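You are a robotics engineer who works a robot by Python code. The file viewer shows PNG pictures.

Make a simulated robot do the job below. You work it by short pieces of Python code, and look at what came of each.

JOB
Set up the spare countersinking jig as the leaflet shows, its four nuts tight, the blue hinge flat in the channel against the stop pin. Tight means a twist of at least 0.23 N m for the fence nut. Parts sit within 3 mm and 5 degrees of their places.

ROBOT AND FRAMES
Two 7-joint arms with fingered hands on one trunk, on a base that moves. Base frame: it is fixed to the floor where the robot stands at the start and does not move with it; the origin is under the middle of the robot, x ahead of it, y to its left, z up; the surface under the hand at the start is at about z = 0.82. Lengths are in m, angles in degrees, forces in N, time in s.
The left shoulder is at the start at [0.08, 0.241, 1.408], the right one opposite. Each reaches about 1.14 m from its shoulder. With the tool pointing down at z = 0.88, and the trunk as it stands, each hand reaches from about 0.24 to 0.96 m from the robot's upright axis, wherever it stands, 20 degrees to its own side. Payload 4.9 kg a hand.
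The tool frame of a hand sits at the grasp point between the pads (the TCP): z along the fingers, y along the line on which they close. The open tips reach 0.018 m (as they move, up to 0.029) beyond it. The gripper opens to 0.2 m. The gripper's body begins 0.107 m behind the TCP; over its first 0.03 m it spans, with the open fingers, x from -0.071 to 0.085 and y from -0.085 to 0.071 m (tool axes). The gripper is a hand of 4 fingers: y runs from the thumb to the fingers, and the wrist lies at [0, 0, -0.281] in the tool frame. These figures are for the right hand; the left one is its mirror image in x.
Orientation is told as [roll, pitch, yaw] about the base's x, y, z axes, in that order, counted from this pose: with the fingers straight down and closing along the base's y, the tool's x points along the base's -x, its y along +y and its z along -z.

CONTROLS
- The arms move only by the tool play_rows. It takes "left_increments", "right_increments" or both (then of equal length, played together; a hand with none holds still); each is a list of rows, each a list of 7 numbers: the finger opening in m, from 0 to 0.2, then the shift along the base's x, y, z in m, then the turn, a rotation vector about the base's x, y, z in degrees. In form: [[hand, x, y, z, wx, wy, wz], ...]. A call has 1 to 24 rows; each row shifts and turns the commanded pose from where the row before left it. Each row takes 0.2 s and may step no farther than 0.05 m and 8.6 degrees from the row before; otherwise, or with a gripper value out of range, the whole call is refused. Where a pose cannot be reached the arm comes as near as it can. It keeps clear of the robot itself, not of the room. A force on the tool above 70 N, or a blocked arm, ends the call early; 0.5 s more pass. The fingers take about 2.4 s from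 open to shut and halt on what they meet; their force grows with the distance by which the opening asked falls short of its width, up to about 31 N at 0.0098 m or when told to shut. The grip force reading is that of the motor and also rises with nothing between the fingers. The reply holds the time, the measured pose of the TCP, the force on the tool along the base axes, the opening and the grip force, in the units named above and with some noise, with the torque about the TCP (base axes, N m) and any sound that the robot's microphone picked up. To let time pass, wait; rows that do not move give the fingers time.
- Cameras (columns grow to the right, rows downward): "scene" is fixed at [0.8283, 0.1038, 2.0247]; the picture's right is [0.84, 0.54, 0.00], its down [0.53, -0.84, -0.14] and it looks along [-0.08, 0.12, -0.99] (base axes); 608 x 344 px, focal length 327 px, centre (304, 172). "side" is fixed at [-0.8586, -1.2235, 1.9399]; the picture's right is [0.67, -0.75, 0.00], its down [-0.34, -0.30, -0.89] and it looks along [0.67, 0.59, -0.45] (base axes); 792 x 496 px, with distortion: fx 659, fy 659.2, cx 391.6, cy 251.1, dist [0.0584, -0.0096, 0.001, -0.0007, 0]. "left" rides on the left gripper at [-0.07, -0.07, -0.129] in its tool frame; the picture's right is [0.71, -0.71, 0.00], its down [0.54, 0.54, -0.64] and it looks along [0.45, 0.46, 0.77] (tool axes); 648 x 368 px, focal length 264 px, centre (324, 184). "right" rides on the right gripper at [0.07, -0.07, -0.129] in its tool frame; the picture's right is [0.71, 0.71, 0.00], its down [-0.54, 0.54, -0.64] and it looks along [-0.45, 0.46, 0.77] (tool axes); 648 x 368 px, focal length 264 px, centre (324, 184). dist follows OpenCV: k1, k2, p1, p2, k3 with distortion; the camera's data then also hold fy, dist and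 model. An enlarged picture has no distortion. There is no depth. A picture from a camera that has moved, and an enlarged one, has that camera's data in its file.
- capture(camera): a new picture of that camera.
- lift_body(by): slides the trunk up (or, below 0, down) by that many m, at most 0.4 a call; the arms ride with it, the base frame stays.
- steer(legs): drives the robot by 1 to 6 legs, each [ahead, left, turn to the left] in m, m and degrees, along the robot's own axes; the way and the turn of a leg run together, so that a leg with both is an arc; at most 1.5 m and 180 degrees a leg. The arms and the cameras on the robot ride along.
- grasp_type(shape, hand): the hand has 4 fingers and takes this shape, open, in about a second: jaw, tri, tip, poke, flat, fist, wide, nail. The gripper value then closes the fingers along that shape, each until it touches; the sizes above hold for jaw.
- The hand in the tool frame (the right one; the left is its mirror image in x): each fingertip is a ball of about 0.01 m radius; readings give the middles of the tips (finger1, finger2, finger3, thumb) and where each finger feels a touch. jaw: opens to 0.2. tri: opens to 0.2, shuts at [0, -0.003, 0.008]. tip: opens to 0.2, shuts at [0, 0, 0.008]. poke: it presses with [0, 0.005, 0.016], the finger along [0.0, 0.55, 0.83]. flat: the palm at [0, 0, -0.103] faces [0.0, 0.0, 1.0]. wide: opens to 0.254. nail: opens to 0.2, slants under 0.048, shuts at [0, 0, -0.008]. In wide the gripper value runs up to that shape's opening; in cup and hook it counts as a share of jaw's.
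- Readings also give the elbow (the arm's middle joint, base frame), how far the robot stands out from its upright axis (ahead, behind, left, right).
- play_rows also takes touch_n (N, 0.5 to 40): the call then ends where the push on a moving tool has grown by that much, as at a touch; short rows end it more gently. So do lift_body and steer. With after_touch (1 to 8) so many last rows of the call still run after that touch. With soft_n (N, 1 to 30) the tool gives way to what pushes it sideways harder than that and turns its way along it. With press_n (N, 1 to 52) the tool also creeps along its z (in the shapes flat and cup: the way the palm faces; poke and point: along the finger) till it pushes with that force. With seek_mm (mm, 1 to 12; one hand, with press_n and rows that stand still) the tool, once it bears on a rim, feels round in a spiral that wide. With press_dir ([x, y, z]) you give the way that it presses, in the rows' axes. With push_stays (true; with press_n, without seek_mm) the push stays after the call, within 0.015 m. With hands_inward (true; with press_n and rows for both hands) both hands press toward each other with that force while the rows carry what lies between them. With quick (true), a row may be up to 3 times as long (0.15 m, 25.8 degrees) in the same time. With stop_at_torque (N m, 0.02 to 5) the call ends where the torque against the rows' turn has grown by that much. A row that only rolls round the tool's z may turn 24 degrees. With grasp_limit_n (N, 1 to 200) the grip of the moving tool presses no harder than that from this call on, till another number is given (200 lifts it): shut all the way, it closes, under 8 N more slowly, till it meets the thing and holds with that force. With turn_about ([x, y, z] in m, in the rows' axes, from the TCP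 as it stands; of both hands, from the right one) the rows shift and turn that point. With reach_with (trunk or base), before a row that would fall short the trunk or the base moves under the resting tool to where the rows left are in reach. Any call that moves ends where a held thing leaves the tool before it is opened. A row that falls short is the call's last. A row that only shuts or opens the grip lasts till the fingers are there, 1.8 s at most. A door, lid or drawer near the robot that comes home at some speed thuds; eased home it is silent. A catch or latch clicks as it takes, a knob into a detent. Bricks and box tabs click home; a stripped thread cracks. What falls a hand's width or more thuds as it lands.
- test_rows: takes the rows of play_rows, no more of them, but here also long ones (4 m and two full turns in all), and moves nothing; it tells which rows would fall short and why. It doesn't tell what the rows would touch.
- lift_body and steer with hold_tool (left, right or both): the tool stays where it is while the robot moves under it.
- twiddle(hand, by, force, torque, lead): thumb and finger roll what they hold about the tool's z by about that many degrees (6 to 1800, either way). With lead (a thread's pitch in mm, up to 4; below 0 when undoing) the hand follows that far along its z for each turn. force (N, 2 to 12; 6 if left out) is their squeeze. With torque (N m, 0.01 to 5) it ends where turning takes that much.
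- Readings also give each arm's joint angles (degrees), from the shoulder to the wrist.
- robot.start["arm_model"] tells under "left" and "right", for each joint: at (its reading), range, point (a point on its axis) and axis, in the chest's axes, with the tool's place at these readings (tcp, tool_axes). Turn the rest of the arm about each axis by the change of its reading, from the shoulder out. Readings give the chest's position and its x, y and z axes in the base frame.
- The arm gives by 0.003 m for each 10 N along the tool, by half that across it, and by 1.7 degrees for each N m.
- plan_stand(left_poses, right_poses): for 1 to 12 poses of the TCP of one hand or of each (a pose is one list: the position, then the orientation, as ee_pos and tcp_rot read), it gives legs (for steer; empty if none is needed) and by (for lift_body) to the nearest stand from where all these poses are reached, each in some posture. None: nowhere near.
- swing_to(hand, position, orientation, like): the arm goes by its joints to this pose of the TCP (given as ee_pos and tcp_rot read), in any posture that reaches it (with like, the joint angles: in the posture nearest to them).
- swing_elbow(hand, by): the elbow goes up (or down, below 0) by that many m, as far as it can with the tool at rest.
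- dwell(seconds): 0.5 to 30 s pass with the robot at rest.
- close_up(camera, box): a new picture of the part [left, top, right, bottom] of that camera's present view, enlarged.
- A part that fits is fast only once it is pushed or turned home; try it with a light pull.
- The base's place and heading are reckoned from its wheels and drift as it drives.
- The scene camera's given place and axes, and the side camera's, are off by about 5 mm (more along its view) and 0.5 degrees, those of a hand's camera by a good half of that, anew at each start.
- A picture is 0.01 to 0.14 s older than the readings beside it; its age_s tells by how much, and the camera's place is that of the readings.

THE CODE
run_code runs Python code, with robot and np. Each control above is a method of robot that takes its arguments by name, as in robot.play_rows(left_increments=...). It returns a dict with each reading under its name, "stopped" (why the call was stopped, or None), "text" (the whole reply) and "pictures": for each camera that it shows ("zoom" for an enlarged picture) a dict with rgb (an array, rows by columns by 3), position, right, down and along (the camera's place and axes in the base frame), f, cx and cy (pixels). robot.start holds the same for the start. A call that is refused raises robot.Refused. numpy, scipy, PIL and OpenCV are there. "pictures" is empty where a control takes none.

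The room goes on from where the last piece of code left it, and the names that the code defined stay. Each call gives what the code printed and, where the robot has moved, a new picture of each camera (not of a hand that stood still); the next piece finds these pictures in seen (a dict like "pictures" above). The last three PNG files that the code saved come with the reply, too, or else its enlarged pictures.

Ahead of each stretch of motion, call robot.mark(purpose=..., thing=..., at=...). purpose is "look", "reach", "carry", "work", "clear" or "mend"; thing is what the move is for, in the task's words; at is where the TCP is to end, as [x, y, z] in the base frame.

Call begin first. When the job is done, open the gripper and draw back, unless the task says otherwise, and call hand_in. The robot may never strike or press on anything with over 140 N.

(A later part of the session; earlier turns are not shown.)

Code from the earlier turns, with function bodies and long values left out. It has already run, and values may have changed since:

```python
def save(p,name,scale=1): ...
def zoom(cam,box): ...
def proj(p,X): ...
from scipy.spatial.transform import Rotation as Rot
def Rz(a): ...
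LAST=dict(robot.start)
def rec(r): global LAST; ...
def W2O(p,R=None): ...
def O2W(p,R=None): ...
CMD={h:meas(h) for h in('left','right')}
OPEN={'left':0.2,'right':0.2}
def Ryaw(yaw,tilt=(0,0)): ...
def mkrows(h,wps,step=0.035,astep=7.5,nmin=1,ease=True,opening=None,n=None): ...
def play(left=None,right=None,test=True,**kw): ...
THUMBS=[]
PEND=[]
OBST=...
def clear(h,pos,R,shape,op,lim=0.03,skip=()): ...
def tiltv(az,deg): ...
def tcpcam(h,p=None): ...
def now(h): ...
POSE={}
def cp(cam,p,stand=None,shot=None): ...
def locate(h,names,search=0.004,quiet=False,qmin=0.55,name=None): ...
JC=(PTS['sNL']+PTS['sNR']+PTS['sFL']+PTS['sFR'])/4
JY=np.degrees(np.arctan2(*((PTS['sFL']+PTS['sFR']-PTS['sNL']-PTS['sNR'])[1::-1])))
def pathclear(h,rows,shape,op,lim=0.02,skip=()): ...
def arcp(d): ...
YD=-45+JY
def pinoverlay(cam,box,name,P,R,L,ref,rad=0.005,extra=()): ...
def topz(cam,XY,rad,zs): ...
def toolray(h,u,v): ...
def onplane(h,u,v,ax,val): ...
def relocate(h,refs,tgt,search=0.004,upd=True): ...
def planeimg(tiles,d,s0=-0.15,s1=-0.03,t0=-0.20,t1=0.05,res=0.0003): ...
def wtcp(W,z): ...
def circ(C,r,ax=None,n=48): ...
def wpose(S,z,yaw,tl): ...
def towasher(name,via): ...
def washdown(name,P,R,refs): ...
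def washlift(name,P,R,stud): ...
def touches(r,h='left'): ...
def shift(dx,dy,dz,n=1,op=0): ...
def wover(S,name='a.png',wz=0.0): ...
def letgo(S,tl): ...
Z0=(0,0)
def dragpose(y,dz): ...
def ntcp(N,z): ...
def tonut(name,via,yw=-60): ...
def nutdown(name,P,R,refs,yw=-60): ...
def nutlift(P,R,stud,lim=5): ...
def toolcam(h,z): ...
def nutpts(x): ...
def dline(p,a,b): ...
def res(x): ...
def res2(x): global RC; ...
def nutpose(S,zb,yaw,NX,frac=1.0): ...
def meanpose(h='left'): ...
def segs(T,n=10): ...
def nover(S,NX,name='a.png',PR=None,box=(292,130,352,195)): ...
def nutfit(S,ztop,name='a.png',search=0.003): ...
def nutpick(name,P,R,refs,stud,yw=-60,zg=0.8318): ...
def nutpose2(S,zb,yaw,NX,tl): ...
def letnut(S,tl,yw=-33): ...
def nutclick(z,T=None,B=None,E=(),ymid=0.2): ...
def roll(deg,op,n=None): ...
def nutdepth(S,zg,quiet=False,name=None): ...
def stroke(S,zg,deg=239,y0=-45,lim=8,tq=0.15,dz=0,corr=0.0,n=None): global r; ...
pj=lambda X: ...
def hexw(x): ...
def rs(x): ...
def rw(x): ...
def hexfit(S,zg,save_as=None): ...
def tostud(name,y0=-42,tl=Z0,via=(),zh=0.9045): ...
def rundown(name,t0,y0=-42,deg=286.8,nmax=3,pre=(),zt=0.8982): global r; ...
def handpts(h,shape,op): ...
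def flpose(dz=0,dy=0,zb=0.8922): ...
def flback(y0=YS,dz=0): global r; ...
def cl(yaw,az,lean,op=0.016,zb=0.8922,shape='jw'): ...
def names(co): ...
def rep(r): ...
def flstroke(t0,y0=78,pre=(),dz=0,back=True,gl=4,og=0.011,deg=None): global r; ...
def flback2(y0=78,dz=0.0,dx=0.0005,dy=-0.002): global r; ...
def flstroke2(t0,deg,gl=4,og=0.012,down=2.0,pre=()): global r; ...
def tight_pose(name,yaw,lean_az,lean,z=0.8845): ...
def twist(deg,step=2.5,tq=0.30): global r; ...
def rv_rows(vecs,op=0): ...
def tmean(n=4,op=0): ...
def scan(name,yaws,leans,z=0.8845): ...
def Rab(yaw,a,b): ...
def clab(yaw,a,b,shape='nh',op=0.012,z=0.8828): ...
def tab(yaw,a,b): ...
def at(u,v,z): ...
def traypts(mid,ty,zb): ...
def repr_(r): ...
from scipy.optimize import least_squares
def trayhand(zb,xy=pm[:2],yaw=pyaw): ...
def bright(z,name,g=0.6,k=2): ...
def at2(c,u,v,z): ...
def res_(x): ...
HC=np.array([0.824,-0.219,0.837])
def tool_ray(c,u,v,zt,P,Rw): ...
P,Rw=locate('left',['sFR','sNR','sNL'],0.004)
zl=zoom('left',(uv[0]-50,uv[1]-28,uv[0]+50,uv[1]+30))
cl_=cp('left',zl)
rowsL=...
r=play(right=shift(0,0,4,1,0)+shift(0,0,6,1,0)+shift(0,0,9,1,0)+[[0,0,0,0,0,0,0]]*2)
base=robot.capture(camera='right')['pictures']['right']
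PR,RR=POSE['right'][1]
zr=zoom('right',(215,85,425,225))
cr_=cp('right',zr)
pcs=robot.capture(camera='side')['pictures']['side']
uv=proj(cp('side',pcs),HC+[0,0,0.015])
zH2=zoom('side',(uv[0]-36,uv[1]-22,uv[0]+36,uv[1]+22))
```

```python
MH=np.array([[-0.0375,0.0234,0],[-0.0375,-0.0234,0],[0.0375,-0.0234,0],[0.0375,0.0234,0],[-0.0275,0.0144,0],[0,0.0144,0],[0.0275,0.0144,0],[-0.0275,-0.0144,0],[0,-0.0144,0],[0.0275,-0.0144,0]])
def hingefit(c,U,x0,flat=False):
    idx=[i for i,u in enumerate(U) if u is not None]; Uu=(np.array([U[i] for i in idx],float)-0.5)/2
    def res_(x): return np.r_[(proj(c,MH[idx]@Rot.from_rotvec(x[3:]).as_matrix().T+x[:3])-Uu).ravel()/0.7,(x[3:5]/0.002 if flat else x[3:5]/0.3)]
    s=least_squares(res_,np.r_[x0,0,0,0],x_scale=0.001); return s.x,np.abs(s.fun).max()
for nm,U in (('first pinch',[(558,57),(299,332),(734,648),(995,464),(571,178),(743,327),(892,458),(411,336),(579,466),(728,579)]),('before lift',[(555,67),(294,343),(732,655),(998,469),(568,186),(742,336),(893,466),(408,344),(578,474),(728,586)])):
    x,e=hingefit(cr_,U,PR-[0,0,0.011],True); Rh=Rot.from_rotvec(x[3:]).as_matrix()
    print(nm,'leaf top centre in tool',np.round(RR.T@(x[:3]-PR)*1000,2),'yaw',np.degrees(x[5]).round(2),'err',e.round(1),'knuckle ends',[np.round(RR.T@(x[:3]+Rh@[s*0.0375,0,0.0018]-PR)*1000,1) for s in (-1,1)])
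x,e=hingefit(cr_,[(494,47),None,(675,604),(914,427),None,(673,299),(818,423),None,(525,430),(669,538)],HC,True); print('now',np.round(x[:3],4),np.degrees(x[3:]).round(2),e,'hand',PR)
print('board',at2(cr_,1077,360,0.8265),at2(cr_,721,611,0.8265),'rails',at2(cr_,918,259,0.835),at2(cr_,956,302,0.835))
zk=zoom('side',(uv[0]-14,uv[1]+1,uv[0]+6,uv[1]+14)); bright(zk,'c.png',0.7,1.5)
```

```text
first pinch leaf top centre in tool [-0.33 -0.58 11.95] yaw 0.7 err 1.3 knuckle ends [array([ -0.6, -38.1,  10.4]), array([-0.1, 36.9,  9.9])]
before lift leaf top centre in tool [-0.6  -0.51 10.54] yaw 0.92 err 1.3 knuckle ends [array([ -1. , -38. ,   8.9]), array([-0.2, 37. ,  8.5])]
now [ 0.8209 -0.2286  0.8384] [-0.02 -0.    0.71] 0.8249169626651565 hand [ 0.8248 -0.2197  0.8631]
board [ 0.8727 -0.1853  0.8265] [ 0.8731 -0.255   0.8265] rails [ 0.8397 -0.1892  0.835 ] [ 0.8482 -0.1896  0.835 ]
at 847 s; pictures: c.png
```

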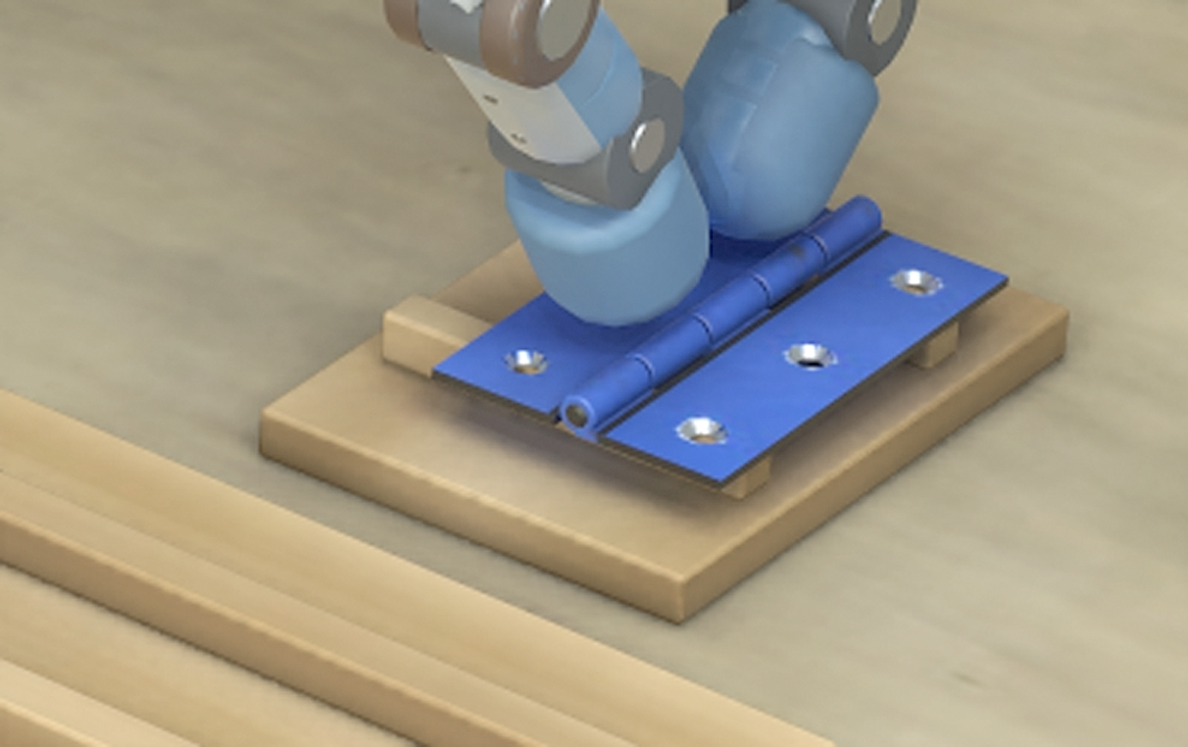

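```python
for k in ('tray',): print(OBST[k])
CH=np.array([JC[0],JC[1]]); print(JC,JY)
ex=np.array([np.cos(np.radians(JY)),np.sin(np.radians(JY))])
for xt in (0.70,0.705,0.711,0.716):
  for lean in (8,11):
    p2=np.array([0.7738,0.2113])+ex*(xt-0.7738); tl=tiltv(JY,lean)
    print(xt,lean,clear('right',np.array([p2[0],p2[1],0.877]),Ryaw(JY,tl),'nh',0.004,0.012,skip=('leaves',)))
print('pick',clear('right',np.array([0.801,-0.2286,0.8375]),Ryaw(0.7,tiltv(0,3)),'nail',0.014,0.02),clear('right',np.array([0.801,-0.2286,0.8375]),Ryaw(0.7,tiltv(0,3)),'nh',0.004,0.02))
```

```text
(array([0.5265, 0.219 , 0.8711]), array([[ 0.9998,  0.0175,  0.    ],
       [-0.0175,  0.9998,  0.    ],
       [ 0.    ,  0.    ,  1.    ]]), array([0.045 , 0.051 , 0.0085]))
[0.6819 0.2145 0.8903] -1.7268437435035222
0.7 8 [('barR', 'tip', -0.3), ('barL', 'tip', -0.0), ('tray', 'idle', 0.3), ('dL', 'finger', 3.7), ('dL', 'tip', 4.0), ('dR', 'finger', 4.0), ('dR', 'tip', 4.1), ('barR', 'finger', 7.1), ('barL', 'finger', 7.1), ('jig', 'tip', 7.2), ('jig', 'idle', 9.9)]
0.7 11 [('barR', 'tip', -0.4), ('barL', 'tip', -0.1), ('dL', 'finger', 4.7), ('dL', 'tip', 4.9), ('dR', 'finger', 5.0), ('dR', 'tip', 5.1), ('tray', 'idle', 5.3), ('barR', 'finger', 6.9), ('barL', 'finger', 6.9), ('jig', 'tip', 7.1), ('jig', 'idle', 11.4)]
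0.705 8 [('barR', 'tip', -0.3), ('barL', 'tip', -0.0), ('tray', 'idle', 4.5), ('barR', 'finger', 7.1), ('barL', 'finger', 7.1), ('jig', 'tip', 7.2), ('dL', 'finger', 8.5), ('dL', 'tip', 8.8), ('dR', 'finger', 8.9), ('dR', 'tip', 9.1), ('jig', 'idle', 9.9)]
0.705 11 [('barR', 'tip', -0.4), ('barL', 'tip', -0.1), ('barR', 'finger', 6.9), ('barL', 'finger', 6.9), ('jig', 'tip', 7.1), ('tray', 'idle', 8.6), ('dL', 'finger', 9.6), ('dL', 'tip', 9.8), ('dR', 'finger', 9.9), ('dR', 'tip', 10.0)]
0.711 8 [('barR', 'tip', -0.3), ('barL', 'tip', -0.0), ('barR', 'finger', 7.1), ('barL', 'finger', 7.1), ('jig', 'tip', 7.2), ('jig', 'idle', 9.9), ('tray', 'idle', 9.9)]
0.711 11 [('barR', 'tip', -0.4), ('barL', 'tip', -0.1), ('barR', 'finger', 6.9), ('barL', 'finger', 6.9), ('jig', 'tip', 7.1)]
0.716 8 [('barR', 'tip', -0.3), ('barL', 'tip', -0.0), ('barR', 'finger', 7.1), ('barL', 'finger', 7.1), ('jig', 'tip', 7.2), ('jig', 'idle', 9.9), ('sFR', 'finger', 9.9), ('sFL', 'finger', 10.4), ('sFR', 'tip', 11.8)]
0.716 11 [('barR', 'tip', -0.4), ('barL', 'tip', -0.1), ('barR', 'finger', 6.9), ('barL', 'finger', 6.9), ('jig', 'tip', 7.1), ('sFR', 'finger', 8.8), ('sFL', 'finger', 9.3), ('sFR', 'tip', 10.9), ('sFL', 'tip', 11.5)]
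pick [('rack', 'idle', 9.7), ('table', 'idle', 10.4), ('table', 'tip', 13.5)] [('rack', 'idle', -10.2), ('table', 'idle', -6.7), ('table', 'tip', 13.5)]
at 847 s; pictures: none, as the robot has not moved
```

```python
import inspect
from PIL import Image
import cv2
pr=robot.capture(camera='right')['pictures']['right']
ps=robot.capture(camera='scene')['pictures']['scene']
pd=robot.capture(camera='side')['pictures']['side']
Image.fromarray(pr['rgb']).resize((1296,736),Image.LANCZOS).save('r.png')
Image.fromarray(ps['rgb']).resize((1216,688),Image.LANCZOS).save('s.png')
Image.fromarray(pd['rgb']).resize((1188,744),Image.LANCZOS).save('d.png')
print(now('right'))
print({k:(v if not hasattr(v,'shape') else v.shape) for k,v in OBST.items()} if isinstance(OBST,dict) else len(OBST))
```

```text
(array([ 0.8247, -0.2197,  0.863 ]), array([[-0.0056,  1.    , -0.0056],
       [ 1.    ,  0.0056, -0.0021],
       [-0.0021, -0.0056, -1.    ]]))
{'leaflet': (array([0.7248, 0.5428, 0.9555]), array([[ 0.494 ,  0.0262, -0.869 ],
       [-0.0129,  0.9997,  0.0228],
       [ 0.8693,  0.    ,  0.4942]]), array([0.1486, 0.21  , 0.003 ])), 'lbase': (array([0.745, 0.54 , 0.822]), array([[ 0.9997,  0.026 ,  0.    ],
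       [-0.026 ,  0.9997,  0.    ],
       [ 0.    ,  0.    ,  1.    ]]), array([0.097, 0.21 , 0.002])), 'farwall': (array([1.528, 0.69 , 1.   ]), array([[ 0.9996,  0.028 ,  0.    ],
       [-0.028 ,  0.9996,  0.    ],
       [ 0.    ,  0.    ,  1.    ]]), array([0.5, 3. , 2. ])), 'leftwall': (array([0.72 , 1.283, 1.   ]), array([[ 0.9994,  0.035 ,  0.    ],
       [-0.035 ,  0.9994,  0.    ],
       [ 0.    ,  0.    ,  1.    ]]), array([3. , 0.5, 2. ])), 'table': (array([0.73  , 0.21  , 0.7995]), array([[ 0.9997,  0.026 ,  0.    ],
       [-0.026 ,  0.9997,  0.    ],
       [ 0.    ,  0.    ,  1.    ]]), array([0.275, 0.545, 0.02 ])), 'jig': (array([0.6819, 0.2145, 0.8553]), array([[ 0.9995,  0.0301,  0.    ],
       [-0.0301,  0.9995,  0.    ],
       [ 0.    ,  0.    ,  1.    ]]), array([0.11 , 0.081, 0.01 ])), 'ext': (array([0.5399, 0.2187, 0.8576]), array([[ 0.9995,  0.0301,  0.    ],
       [-0.0301,  0.9995,  0.    ],
       [ 0.    ,  0.    ,  1.    ]]), array([0.033, 0.05 , 0.005])), 'sNL': (array([0.6236, 0.2743, 0.8778]), array([[1., 0., 0.],
       [0., 1., 0.],
       [0., 0., 1.]]), array([0.005 , 0.005 , 0.0125])), 'sNR': (array([0.6201, 0.1583, 0.8778]), array([[1., 0., 0.],
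       [0., 1., 0.],
       [0., 0., 1.]]), array([0.005 , 0.005 , 0.0125])), 'sFL': (array([0.7437, 0.2706, 0.8777]), array([[1., 0., 0.],
       [0., 1., 0.],
       [0., 0., 1.]]), array([0.005 , 0.005 , 0.0125])), 'sFR': (array([0.7401, 0.1547, 0.8778]), array([[1., 0., 0.],
       [0., 1., 0.],
       [0., 0., 1.]]), array([0.005 , 0.005 , 0.0125])), 'tray': (array([0.5265, 0.219 , 0.8711]), array([[ 0.9998,  0.0175,  0.    ],
       [-0.0175,  0.9998,  0.    ],
       [ 0.    ,  0.    ,  1.    ]]), array([0.045 , 0.051 , 0.0085])), 'rack': (array([ 0.696 , -0.123 ,  0.8274]), array([[ 0.9999,  0.0131,  0.    ],
       [-0.0131,  0.9999,  0.    ],
       [ 0.    ,  0.    ,  1.    ]]), array([0.054, 0.171, 0.008])), 'leaves': (array([0.6819, 0.2145, 0.8695]), array([[ 0.9995,  0.0301,  0.    ],
       [-0.0301,  0.9995,  0.    ],
       [ 0.    ,  0.    ,  1.    ]]), array([0.105 , 0.094 , 0.0045])), 'block': (array([0.939 , 0.632 , 0.8297]), array([[ 0.9996,  0.0279,  0.    ],
       [-0.0279,  0.9996,  0.    ],
       [ 0.    ,  0.    ,  1.    ]]), array([0.0205, 0.0655, 0.0104])), 'gus1': (array([0.765, 0.412, 0.86 ]), array([[1., 0., 0.],
       [0., 1., 0.],
       [0., 0., 1.]]), array([0.045, 0.002, 0.04 ])), 'barR': (array([0.6802, 0.1615, 0.8727]), array([[ 0.9995,  0.0301,  0.    ],
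       [-0.0301,  0.9995,  0.    ],
       [ 0.    ,  0.    ,  1.    ]]), array([0.1056, 0.0279, 0.005 ])), 'spanner': (array([0.865, 0.125, 0.824]), array([[ 0.9903,  0.1392,  0.    ],
       [-0.1392,  0.9903,  0.    ],
       [ 0.    ,  0.    ,  1.    ]]), array([0.02 , 0.11 , 0.005])), 'barL': (array([0.6835, 0.2675, 0.8727]), array([[ 0.9995,  0.0301,  0.    ],
       [-0.0301,  0.9995,  0.    ],
       [ 0.    ,  0.    ,  1.    ]]), array([0.1056, 0.0279, 0.005 ])), 'dL': (array([0.6831, 0.2563, 0.885 ]), array([[1., 0., 0.],
       [0., 1., 0.],
       [0., 0., 1.]]), array([0.0048, 0.0048, 0.009 ])), 'red': (array([0.7738, 0.2113, 0.878 ]), array([[1., 0., 0.],
       [0., 1., 0.],
       [0., 0., 1.]]), array([0.0078, 0.0078, 0.013 ])), 'dR': (array([0.6805, 0.1724, 0.885 ]), array([[1., 0., 0.],
       [0., 1., 0.],
       [0., 0., 1.]]), array([0.0048, 0.0048, 0.009 ])), 'wboard': (array([0.5723, 0.579 , 0.823 ]), array([[1., 0., 0.],
       [0., 1., 0.],
       [0., 0., 1.]]), array([0.0495, 0.11  , 0.0036])), 'wrail': (array([0.5976, 0.579 , 0.8307]), array([[1., 0., 0.],
       [0., 1., 0.],
       [0., 0., 1.]]), array([0.006 , 0.105 , 0.0041]))}
at 847 s; pictures: r.png, s.png, d.png
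```

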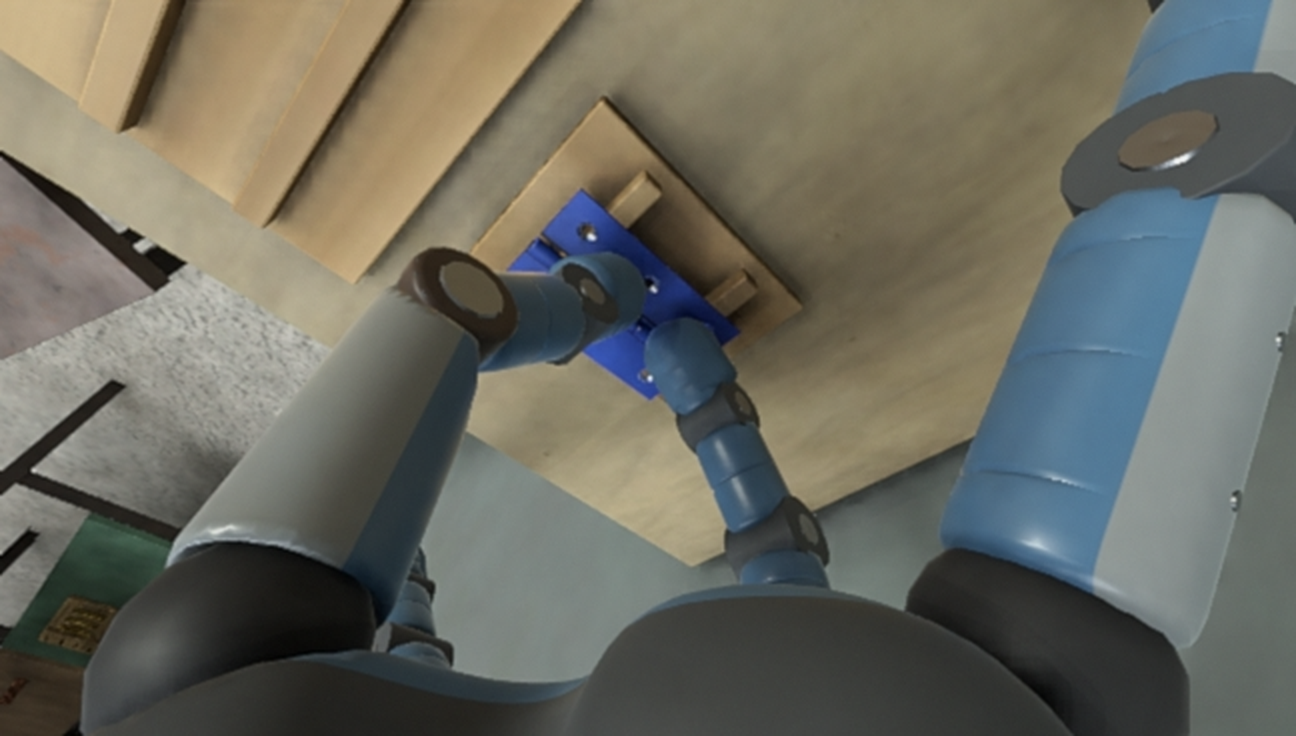

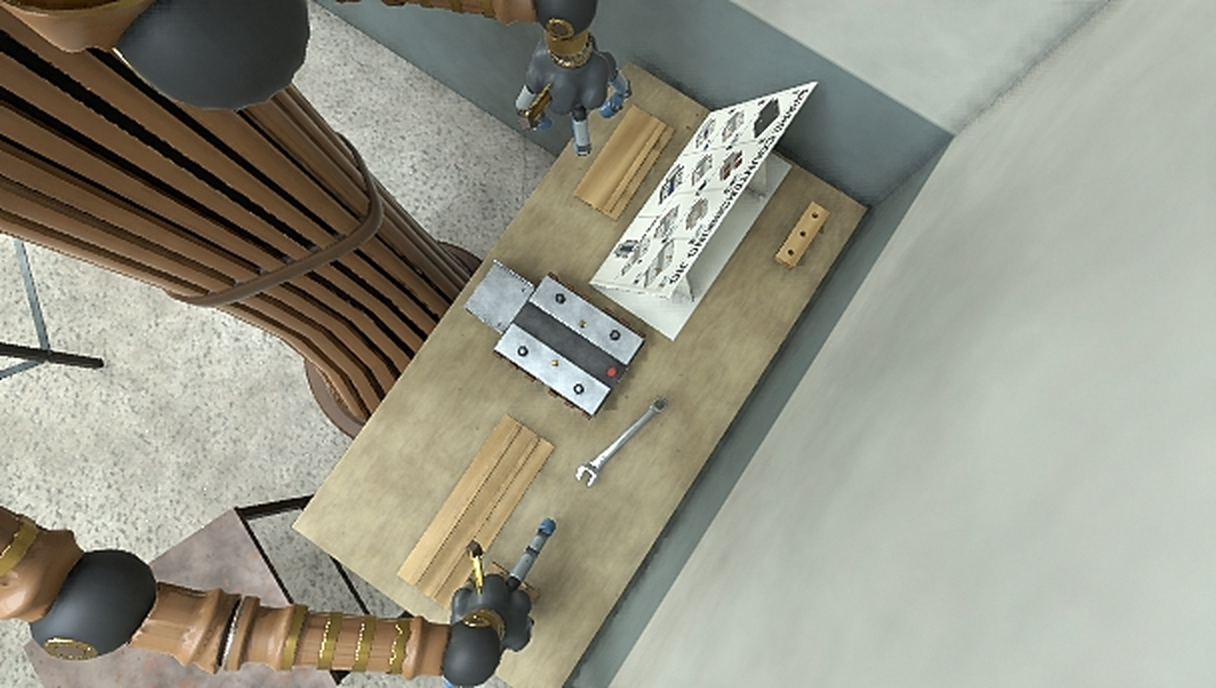

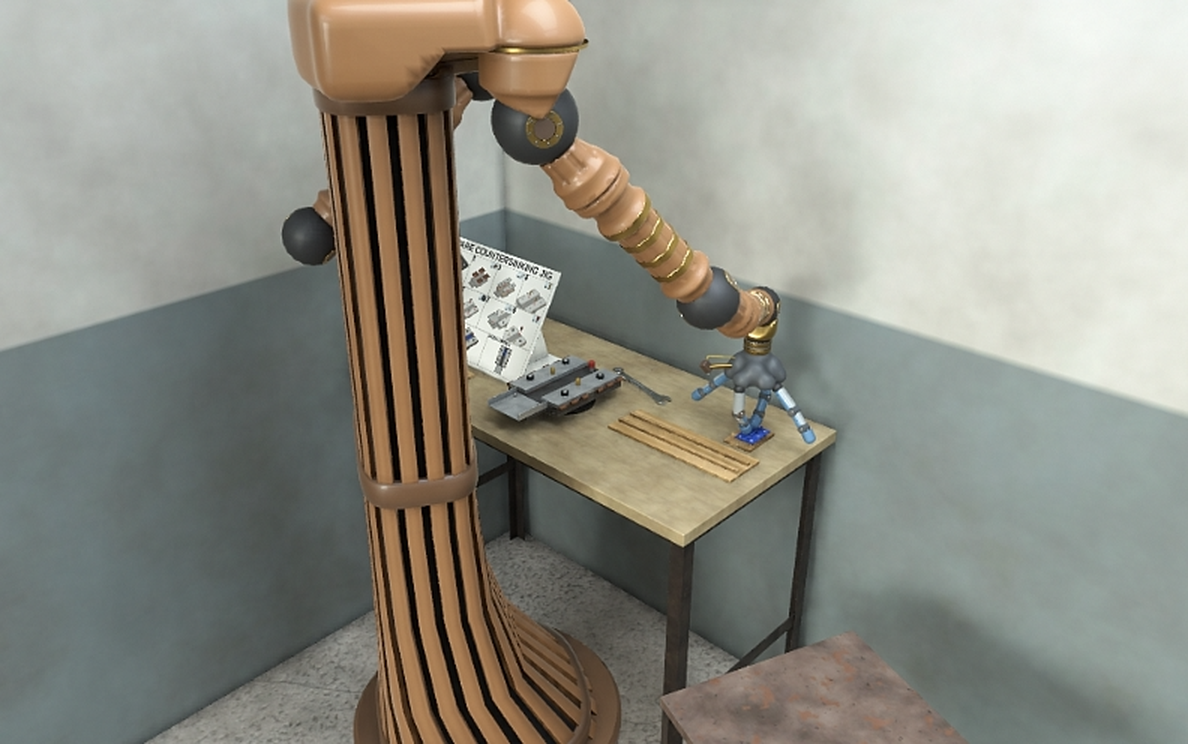

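```python
z=zoom('side',(296,196,376,266)); save(z,'l.png')
z=zoom('scene',(290,95,370,150)); save(z,'l2.png')
OPEN['right']=0.03
H0=np.array([0.821,-0.2286]); 
gx=0.801; gy=H0[1]+(gx-H0[0])*np.tan(np.radians(0.7))
rows=mkrows('right',[((0.8247,-0.2197,0.885),-80,(0,0),0.03),((gx,gy,0.895),0.7,tiltv(0,3),0.03)],ease='soft')
print(len(rows)); print(np.round(rows,4))
print(robot.test_rows(right_increments=rows)['text'])
print(pathclear('right',rows,'tip',0.03,lim=0.03))
```

```text
15
[[ 0.03   -0.     -0.0002  0.0037  0.0392 -0.0747  1.3883]
 [ 0.03   -0.0001 -0.0006  0.0097  0.0937 -0.1919  3.3717]
 [ 0.03   -0.0002 -0.0008  0.0089  0.0732 -0.1569  5.3557]
 [ 0.03   -0.0005 -0.001   0.0021  0.0003  0.0036  7.3402]
 [ 0.03   -0.0009 -0.0011  0.0019  0.0022  0.0218  7.9357]
 [ 0.03   -0.0013 -0.001   0.0016  0.008   0.0564  7.936 ]
 [ 0.03   -0.0017 -0.001   0.0013  0.0199  0.1074  7.9364]
 [ 0.03   -0.0021 -0.0009  0.001   0.0402  0.1746  7.9369]
 [ 0.03   -0.0025 -0.0009  0.0008  0.0711  0.2581  7.9372]
 [ 0.03   -0.0029 -0.0008  0.0006  0.115   0.3578  7.9373]
 [ 0.03   -0.0033 -0.0008  0.0004  0.1741  0.4738  7.937 ]
 [ 0.03   -0.0034 -0.0006  0.0002  0.2285  0.5558  7.3406]
 [ 0.03   -0.0026 -0.0004  0.0001  0.2165  0.4847  5.3554]
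 [ 0.03   -0.0017 -0.0002  0.      0.1611  0.342   3.371 ]
 [ 0.03   -0.0007 -0.0001  0.      0.0724  0.1495  1.3878]]
every row is in reach
right fingertips at the last pose, as now bent (base frame): [[0.654, -0.232, 0.915], [0.799, -0.219, 0.885], [0.945, -0.23, 0.9], [0.799, -0.243, 0.886]]
{('table', 'tip'): (26.4, 0)}
(h, shape, op)
at 847 s; pictures: scene, right, side, l.png, l2.png
```

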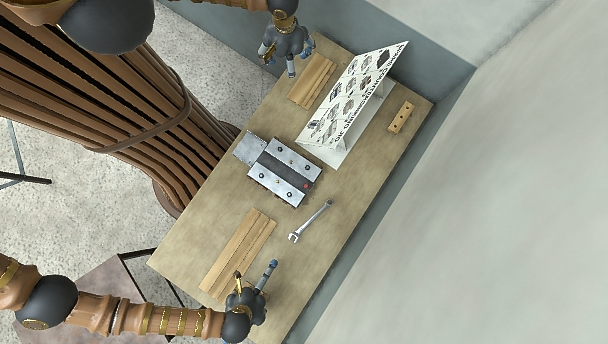

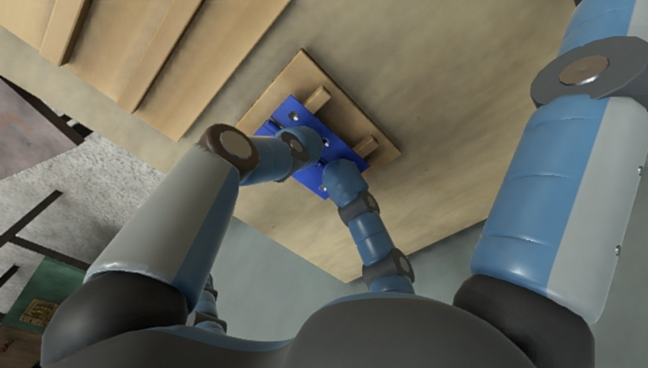

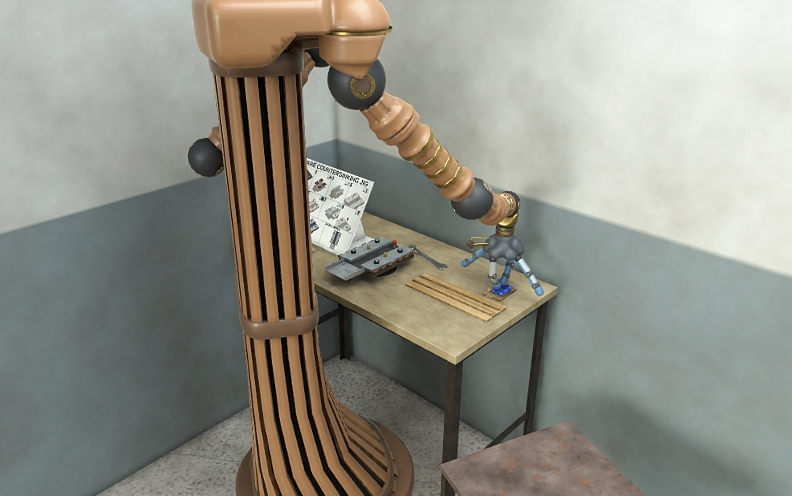

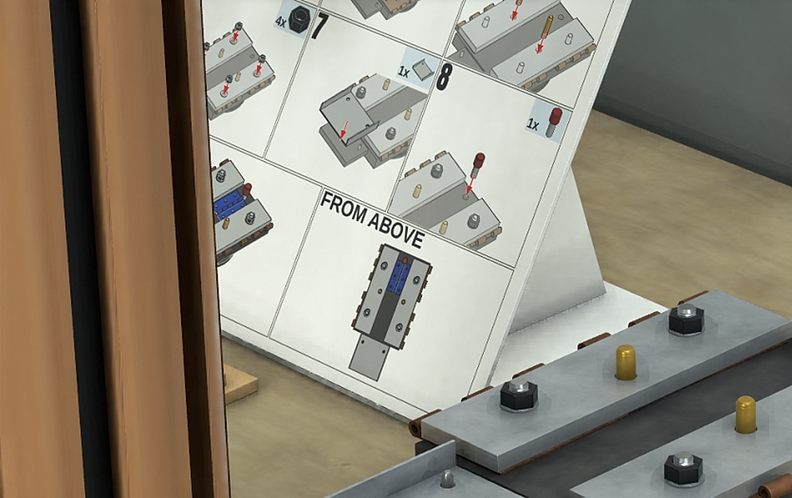

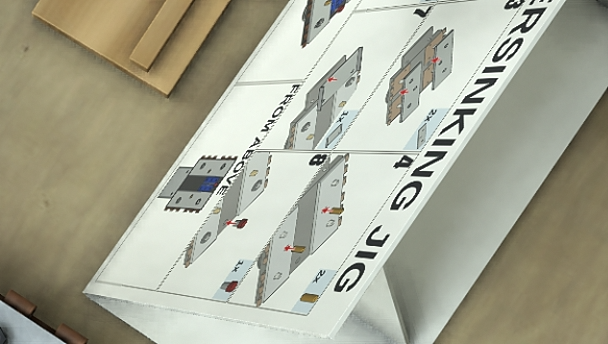

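```python
robot.mark(purpose='mend',thing='blue hinge',at=[float(x) for x in W2O([gx,gy,0.8375])])
rows=mkrows('right',[((0.8247,-0.2197,0.882),-80,(0,0),0.03),((gx,gy,0.890),0.7,tiltv(0,3),0.03)],ease='soft')
r=play(right=rows); repr_(r)
r=rec(robot.grasp_type(shape='nail',hand='right')); OPEN['right']=0.2; repr_(r)
rows=mkrows('right',[((gx,gy,0.876),0.7,tiltv(0,3),0.014)],ease='soft',n=10)
for w in rows: w[0]=0.014
print(pathclear('right',rows,'nail',0.014,lim=0.03))
rows2=rows
print(np.round(rows,4))
```

```text
850.9 None F [-0.8, 0.2, 0.0] None T [-0.01, -0.03, 0.01] [0.7992, -0.2312, 0.8896] [0.2, 3.0, 0.1] op 0.0309 0.0 
    [[0.1461, -0.0004, -0.0131], [-0.0003, 0.0256, 0.0081], [-0.1448, -0.0002, -0.0135], [-0.0001, -0.0248, 0.008]] 
    None
851.8 None F [0.2, 0.2, 0.9] None T [0.02, 0.0, 0.05] [0.7987, -0.231, 0.8897] [0.2, 3.0, 0.2] op 0.1926 0.1 
    [[0.1461, -0.0004, -0.0131], [0.0005, 0.1083, 0.0095], [-0.1448, -0.0002, -0.0135], [0.0003, -0.1108, 0.0087]] 
    None
{}
[[ 0.014   0.      0.     -0.0004 -0.      0.     -0.    ]
 [ 0.014   0.      0.     -0.0009  0.      0.     -0.    ]
 [ 0.014   0.      0.     -0.0015  0.      0.     -0.    ]
 [ 0.014   0.      0.     -0.002   0.      0.     -0.    ]
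 [ 0.014   0.      0.     -0.0022  0.      0.     -0.    ]
 [ 0.014   0.      0.     -0.0022  0.      0.     -0.    ]
 [ 0.014   0.      0.     -0.002   0.      0.     -0.    ]
 [ 0.014   0.      0.     -0.0015  0.      0.     -0.    ]
 [ 0.014   0.      0.     -0.0009  0.      0.     -0.    ]
 [ 0.014   0.      0.     -0.0004  0.      0.     -0.    ]]
at 852 s; pictures: scene, right, side
```

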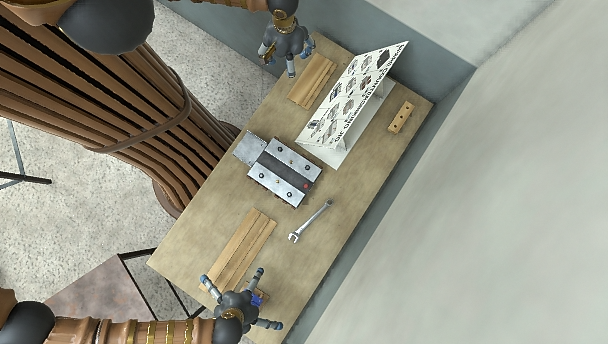

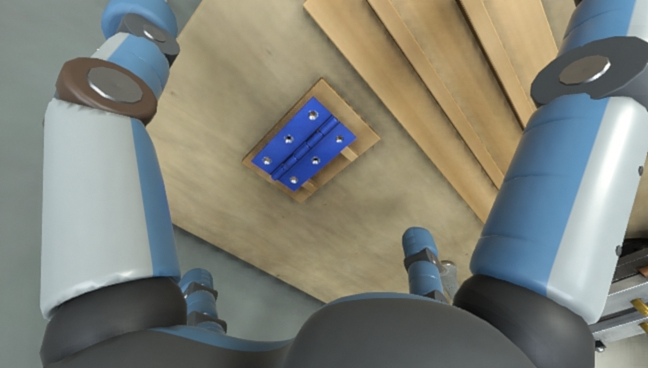

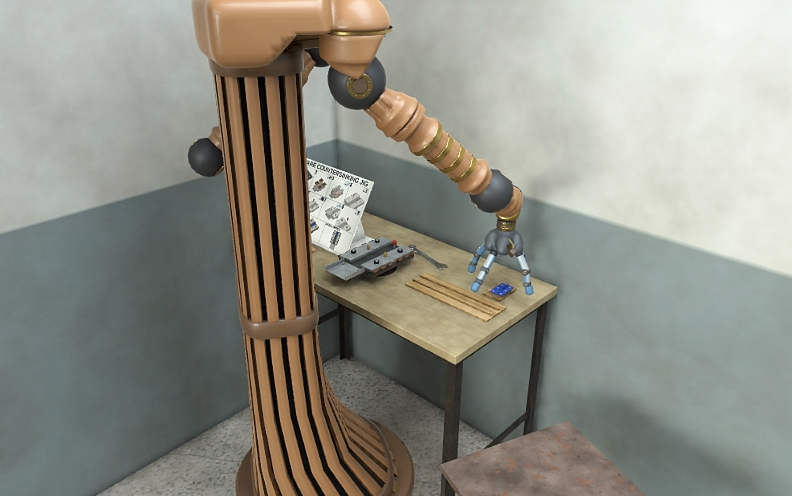

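```python
POSE.pop('right',None)
z=zoom('right',(240,70,390,210)); print(z['rgb'].shape)
bright(z,'z.png',0.8,2)
c=cp('right',z)
Mw=lambda x: MH@Rot.from_rotvec(x[3:]).as_matrix().T+x[:3]
x0=np.array([0.821,-0.2286,0.8375,0,0,np.radians(0.7)])
print(np.round(proj(c,Mw(x0))*2+0.5,1))
print(now('right'))
```

```text
(368, 648, 3)
[[867.4 357.4]
 [639.9 140.9]
 [309.1 482.6]
 [536.6 640.3]
 [777.5 363.4]
 [650.  476.1]
 [535.1 577.7]
 [637.3 236.3]
 [509.4 363.2]
 [395.  476.9]]
(array([ 0.8003, -0.2288,  0.8894]), array([[-0.9985, -0.0126, -0.0535],
       [-0.0128,  0.9999,  0.0034],
       [ 0.0534,  0.0041, -0.9986]]))
at 852 s; pictures: z.png
```

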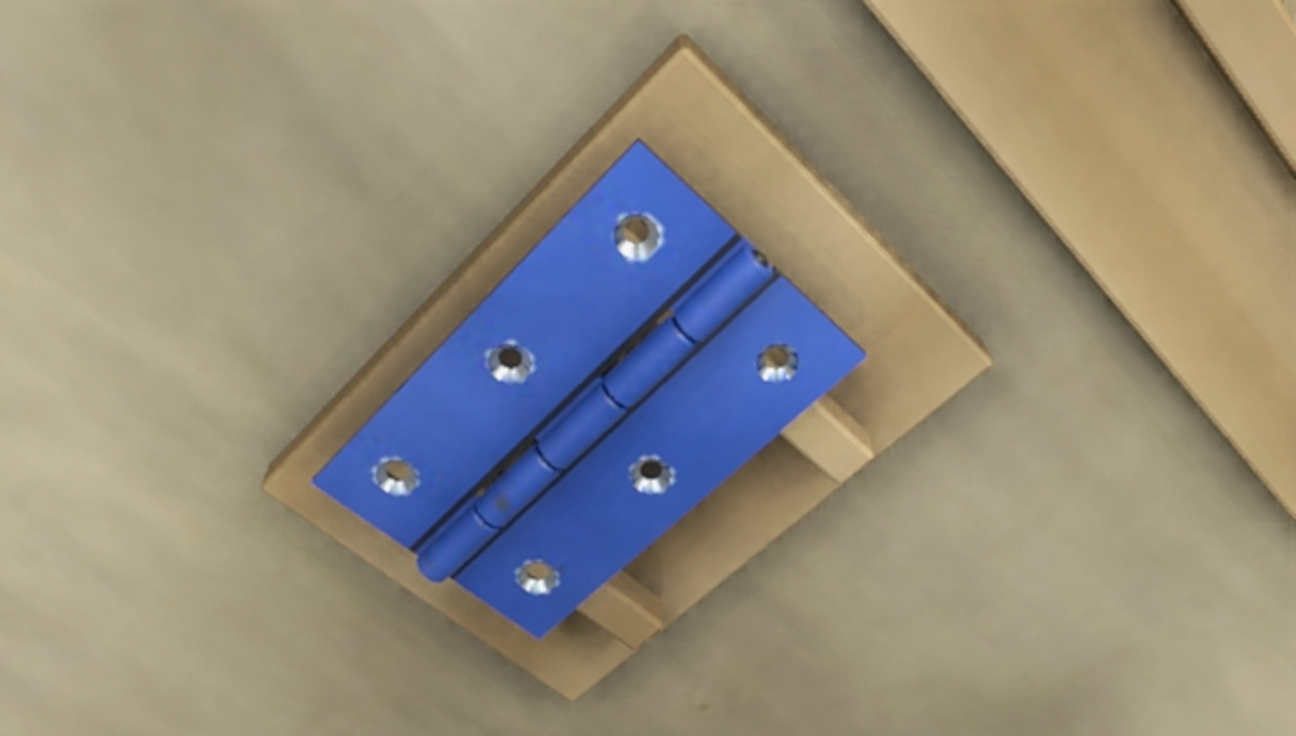

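```python
U=[(866,355),(639,139),(312,483),(539,639),(777,362),(652,474),(537,576),(639,236),(510,361),(396,476)]
HP,e=hingefit(c,U,[0.821,-0.2286,0.8375],flat=True); print(np.round(HP[:3],4),np.degrees(HP[3:]).round(2),e)
hy=np.degrees(HP[5])
G=HP[:3]+Rz(HP[5])@np.array([-0.020,0,0]); print(G)
a=mkrows('right',[((G[0],G[1],0.849),hy,tiltv(0,3),0.014)],ease='soft',n=15)
tot=np.sum(np.array(a)[:,1:],0)
wz=np.array([1,1.5,1.8,2,2,2,2,2.2,2.6,3.2,4.2,5.5,5.5,4,1.5]); wz=wz/wz.sum()
rows=[[0.014,*[float(x) for x in tot*w]] for w in wz]
print(0.89+np.cumsum([w[3] for w in rows]).round(4))
r=play(right=rows); repr_(r); print(now('right'))
```

```text
[ 0.8211 -0.2284  0.8367] [ 0.   -0.02  0.96] 1.249800978428084
[ 0.8011 -0.2287  0.8367]
[0.889  0.8875 0.8857 0.8837 0.8817 0.8797 0.8777 0.8755 0.8729 0.8697 0.8655 0.86   0.8545 0.8505 0.849 ]
855.4 None F [0.5, 0.2, -0.7] None T [-0.04, 0.02, 0.0] [0.8007, -0.2314, 0.8491] [0.2, 3.1, 0.7] op 0.0161 0.1 
    [[0.1461, -0.0004, -0.0131], [-0.0001, 0.0166, -0.0076], [-0.1448, -0.0002, -0.0135], [-0.0003, -0.0193, -0.0081]] 
    None
(array([ 0.8009, -0.2292,  0.8488]), array([[-0.9983, -0.0199, -0.0552],
       [-0.0201,  0.9998,  0.0037],
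       [ 0.0552,  0.0048, -0.9985]]))
at 855 s; pictures: scene, right, side
```

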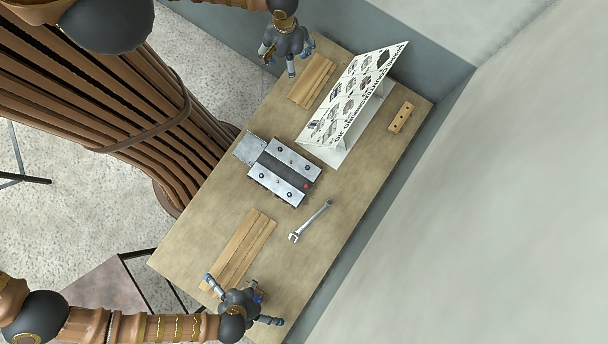

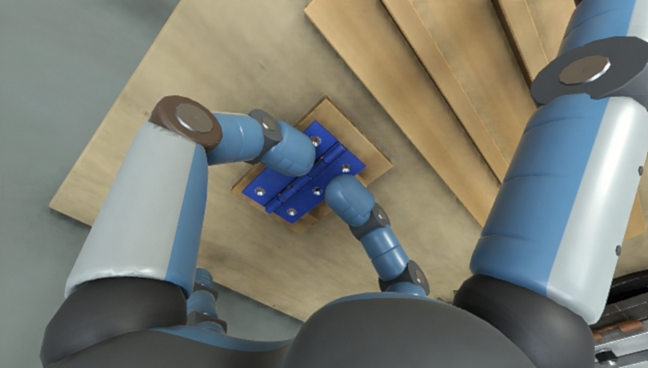

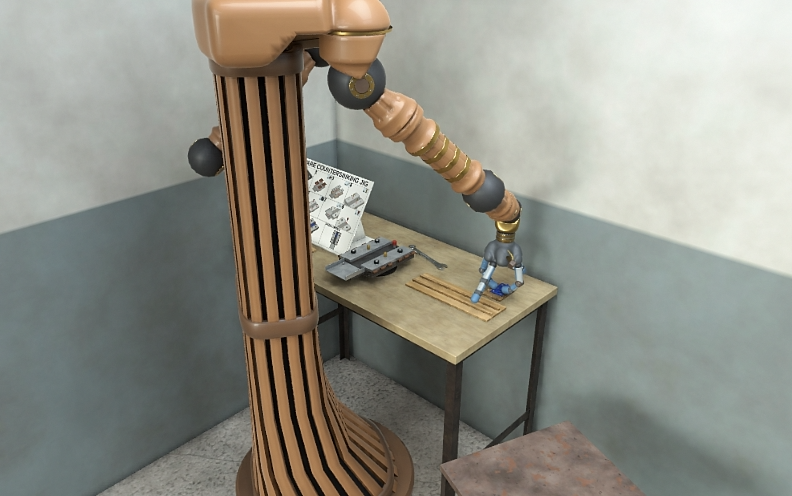

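```python
POSE.pop('right',None)
z=zoom('right',(230,105,390,235))
bright(z,'z.png',0.8,2)
c=cp('right',z)
print(np.round(proj(c,Mw(HP))*2+0.5,1))
P,R=now('right')
ft=np.array(LAST['right_fingertips'])
print((ft@R.T+P).round(4))
print(np.round(proj(c,ft[[1,3]]@R.T+P)*2+0.5,1))
```

```text
[[964.8 349.2]
 [678.4  90.7]
 [258.4 497.8]
 [545.7 675.6]
 [850.8 356.7]
 [688.  488.4]
 [543.7 605.1]
 [674.2 206.2]
 [510.5 357.7]
 [366.8 490.7]]
[[ 0.6557 -0.2326  0.8699]
 [ 0.801  -0.2126  0.8564]
 [ 0.9462 -0.2265  0.8543]
 [ 0.802  -0.2485  0.8568]]
[[827.6 509. ]
 [580.4 323.5]]
at 855 s; pictures: z.png
```

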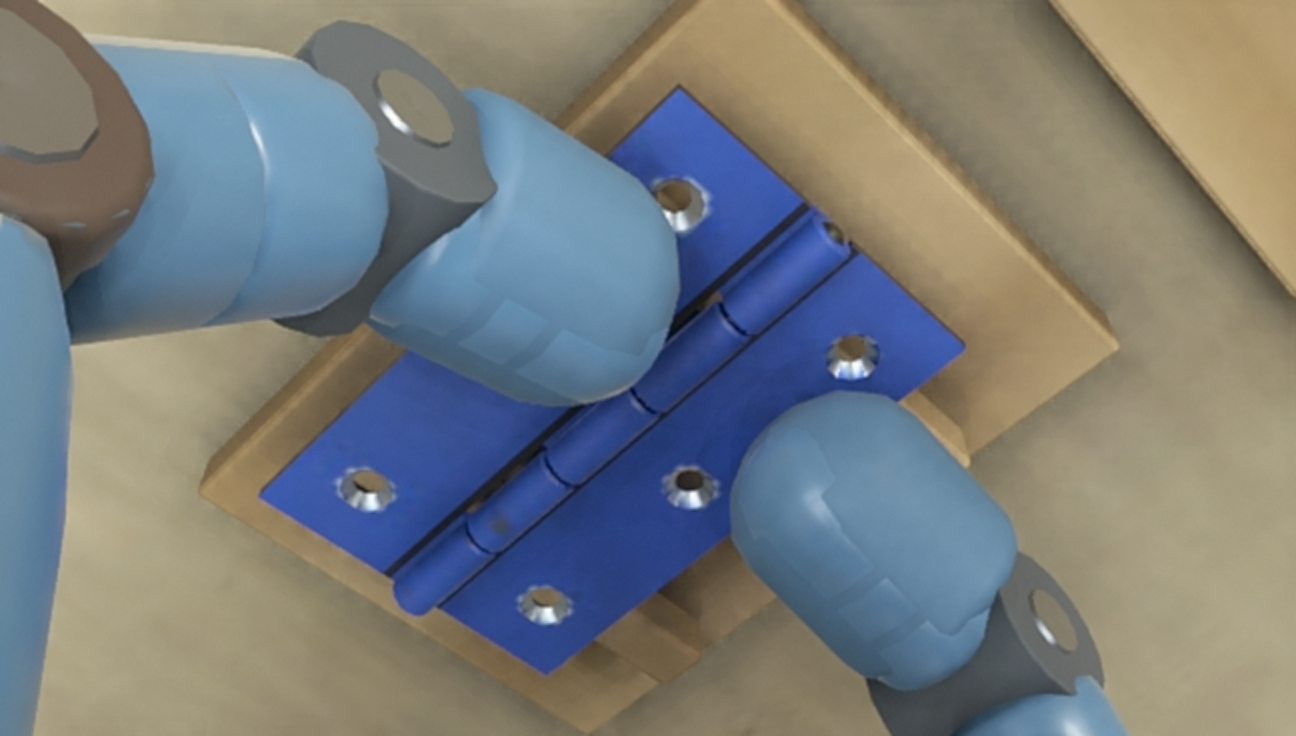

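```python
print([at2(c,u,v,0.835).round(4) for u,v in [(700,652),(662,685),(968,462),(940,430)]])
rows=shift(2.0,1.0,-4,1,0.014)+shift(0,0,-4,2,0.014)+shift(0,0,-6,5,0.014)
r=play(right=rows,touch_n=2.5); repr_(r); print(now('right'))
POSE.pop('right',None)
z=zoom('right',(230,105,390,235)); bright(z,'z.png',0.8,2); c=cp('right',z)
print(np.round(proj(c,Mw(HP))*2+0.5,1))
```

```text
[array([ 0.8414, -0.1909,  0.835 ]), array([ 0.8498, -0.1901,  0.835 ]), array([ 0.7941, -0.1906,  0.835 ]), array([ 0.7934, -0.1971,  0.835 ])]
857.3 stopped in row 7 (right hand): the force on the tool changed by as much as was asked; the commanded pose now lies on the row's line, as far along as the tool got F [-0.8, -0.9, 1.2] None T [0.05, -0.01, 0.0] [0.801, -0.2301, 0.839] [0.1, 3.1, 0.7] op 0.0142 0.1 
    [[0.1461, -0.0004, -0.0131], [0.0001, 0.0155, -0.0081], [-0.1459, 0.0003, -0.0132], [0.001, -0.0158, -0.0076]] 
    [None, None, None, [-0.0037, -0.0128, 0.001]]
(array([ 0.8045, -0.2269,  0.8399]), array([[-0.9983, -0.0194, -0.0553],
       [-0.0195,  0.9998,  0.0023],
       [ 0.0552,  0.0034, -0.9985]]))
[[990.6 362.9]
 [689.   89.2]
 [244.7 518.8]
 [547.4 703.2]
 [870.  370.8]
 [697.3 508.8]
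 [545.3 630.2]
 [684.  212.1]
 [510.3 372. ]
 [358.8 511.3]]
at 857 s; pictures: scene, right, side, z.png
```

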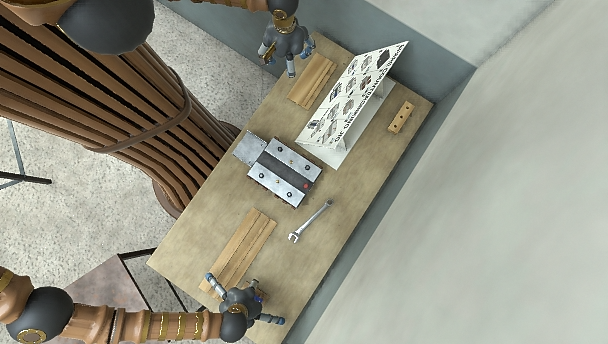

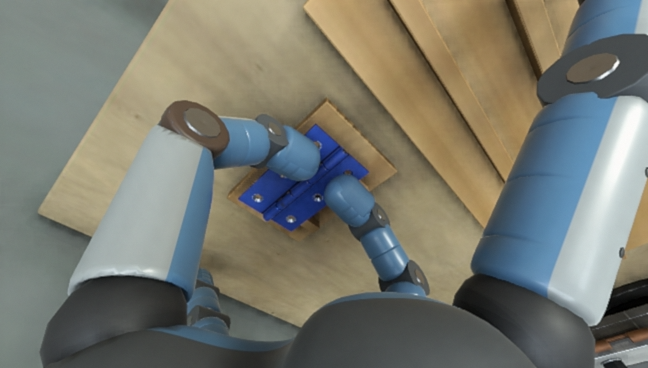

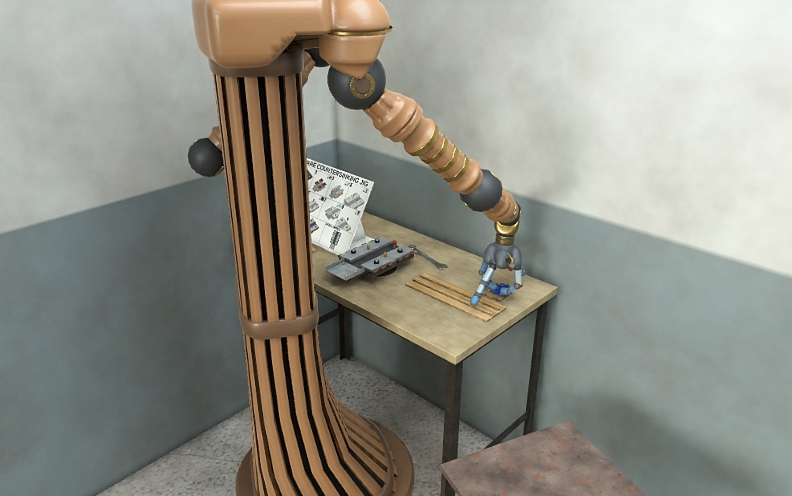

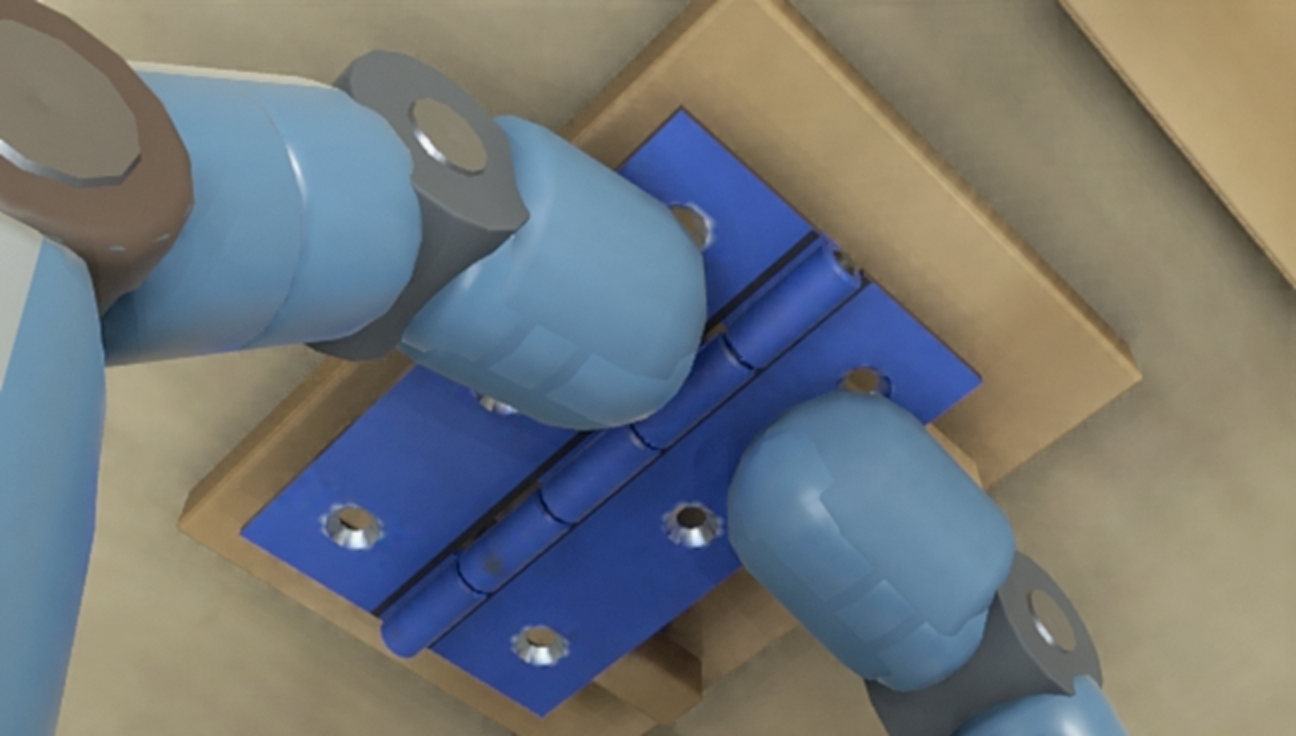

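```python
POSE.pop('right',None)
z=zoom('right',(230,105,390,235)); bright(z,'z.png',0.8,2); c=cp('right',z)
print(np.round(proj(c,Mw(HP))*2+0.5,1)); print(now('right'))
U=[(982,378),(682,108),(241,535),(543,716),(865,386),(692,525),(540,645),None,None,(352,527)]
HP2,e=hingefit(c,U,HP[:3],flat=True); print(np.round(HP2[:3],4),np.degrees(HP2[3:]).round(2),e)
P,R=now('right'); print('hinge centre in tool',(R.T@(HP2[:3]-P)).round(4))
print(CMD['right'])
```

```text
[[990.6 362.9]
 [689.   89.2]
 [244.7 518.8]
 [547.4 703.2]
 [870.  370.8]
 [697.3 508.8]
 [545.3 630.2]
 [684.  212.1]
 [510.3 372. ]
 [358.8 511.3]]
(array([ 0.8045, -0.2269,  0.8399]), array([[-0.9983, -0.0194, -0.0553],
       [-0.0195,  0.9998,  0.0023],
       [ 0.0552,  0.0034, -0.9985]]))
[ 0.8227 -0.2277  0.8376] [-0.01 -0.04  1.05] 1.3839150988380717
hinge centre in tool [-0.0183 -0.0012  0.0012]
(array([ 0.804 , -0.2299,  0.8399]), array([[-0.9984, -0.0094, -0.0552],
       [-0.0096,  1.    ,  0.0028],
       [ 0.0552,  0.0034, -0.9985]]))
at 857 s; pictures: z.png
```

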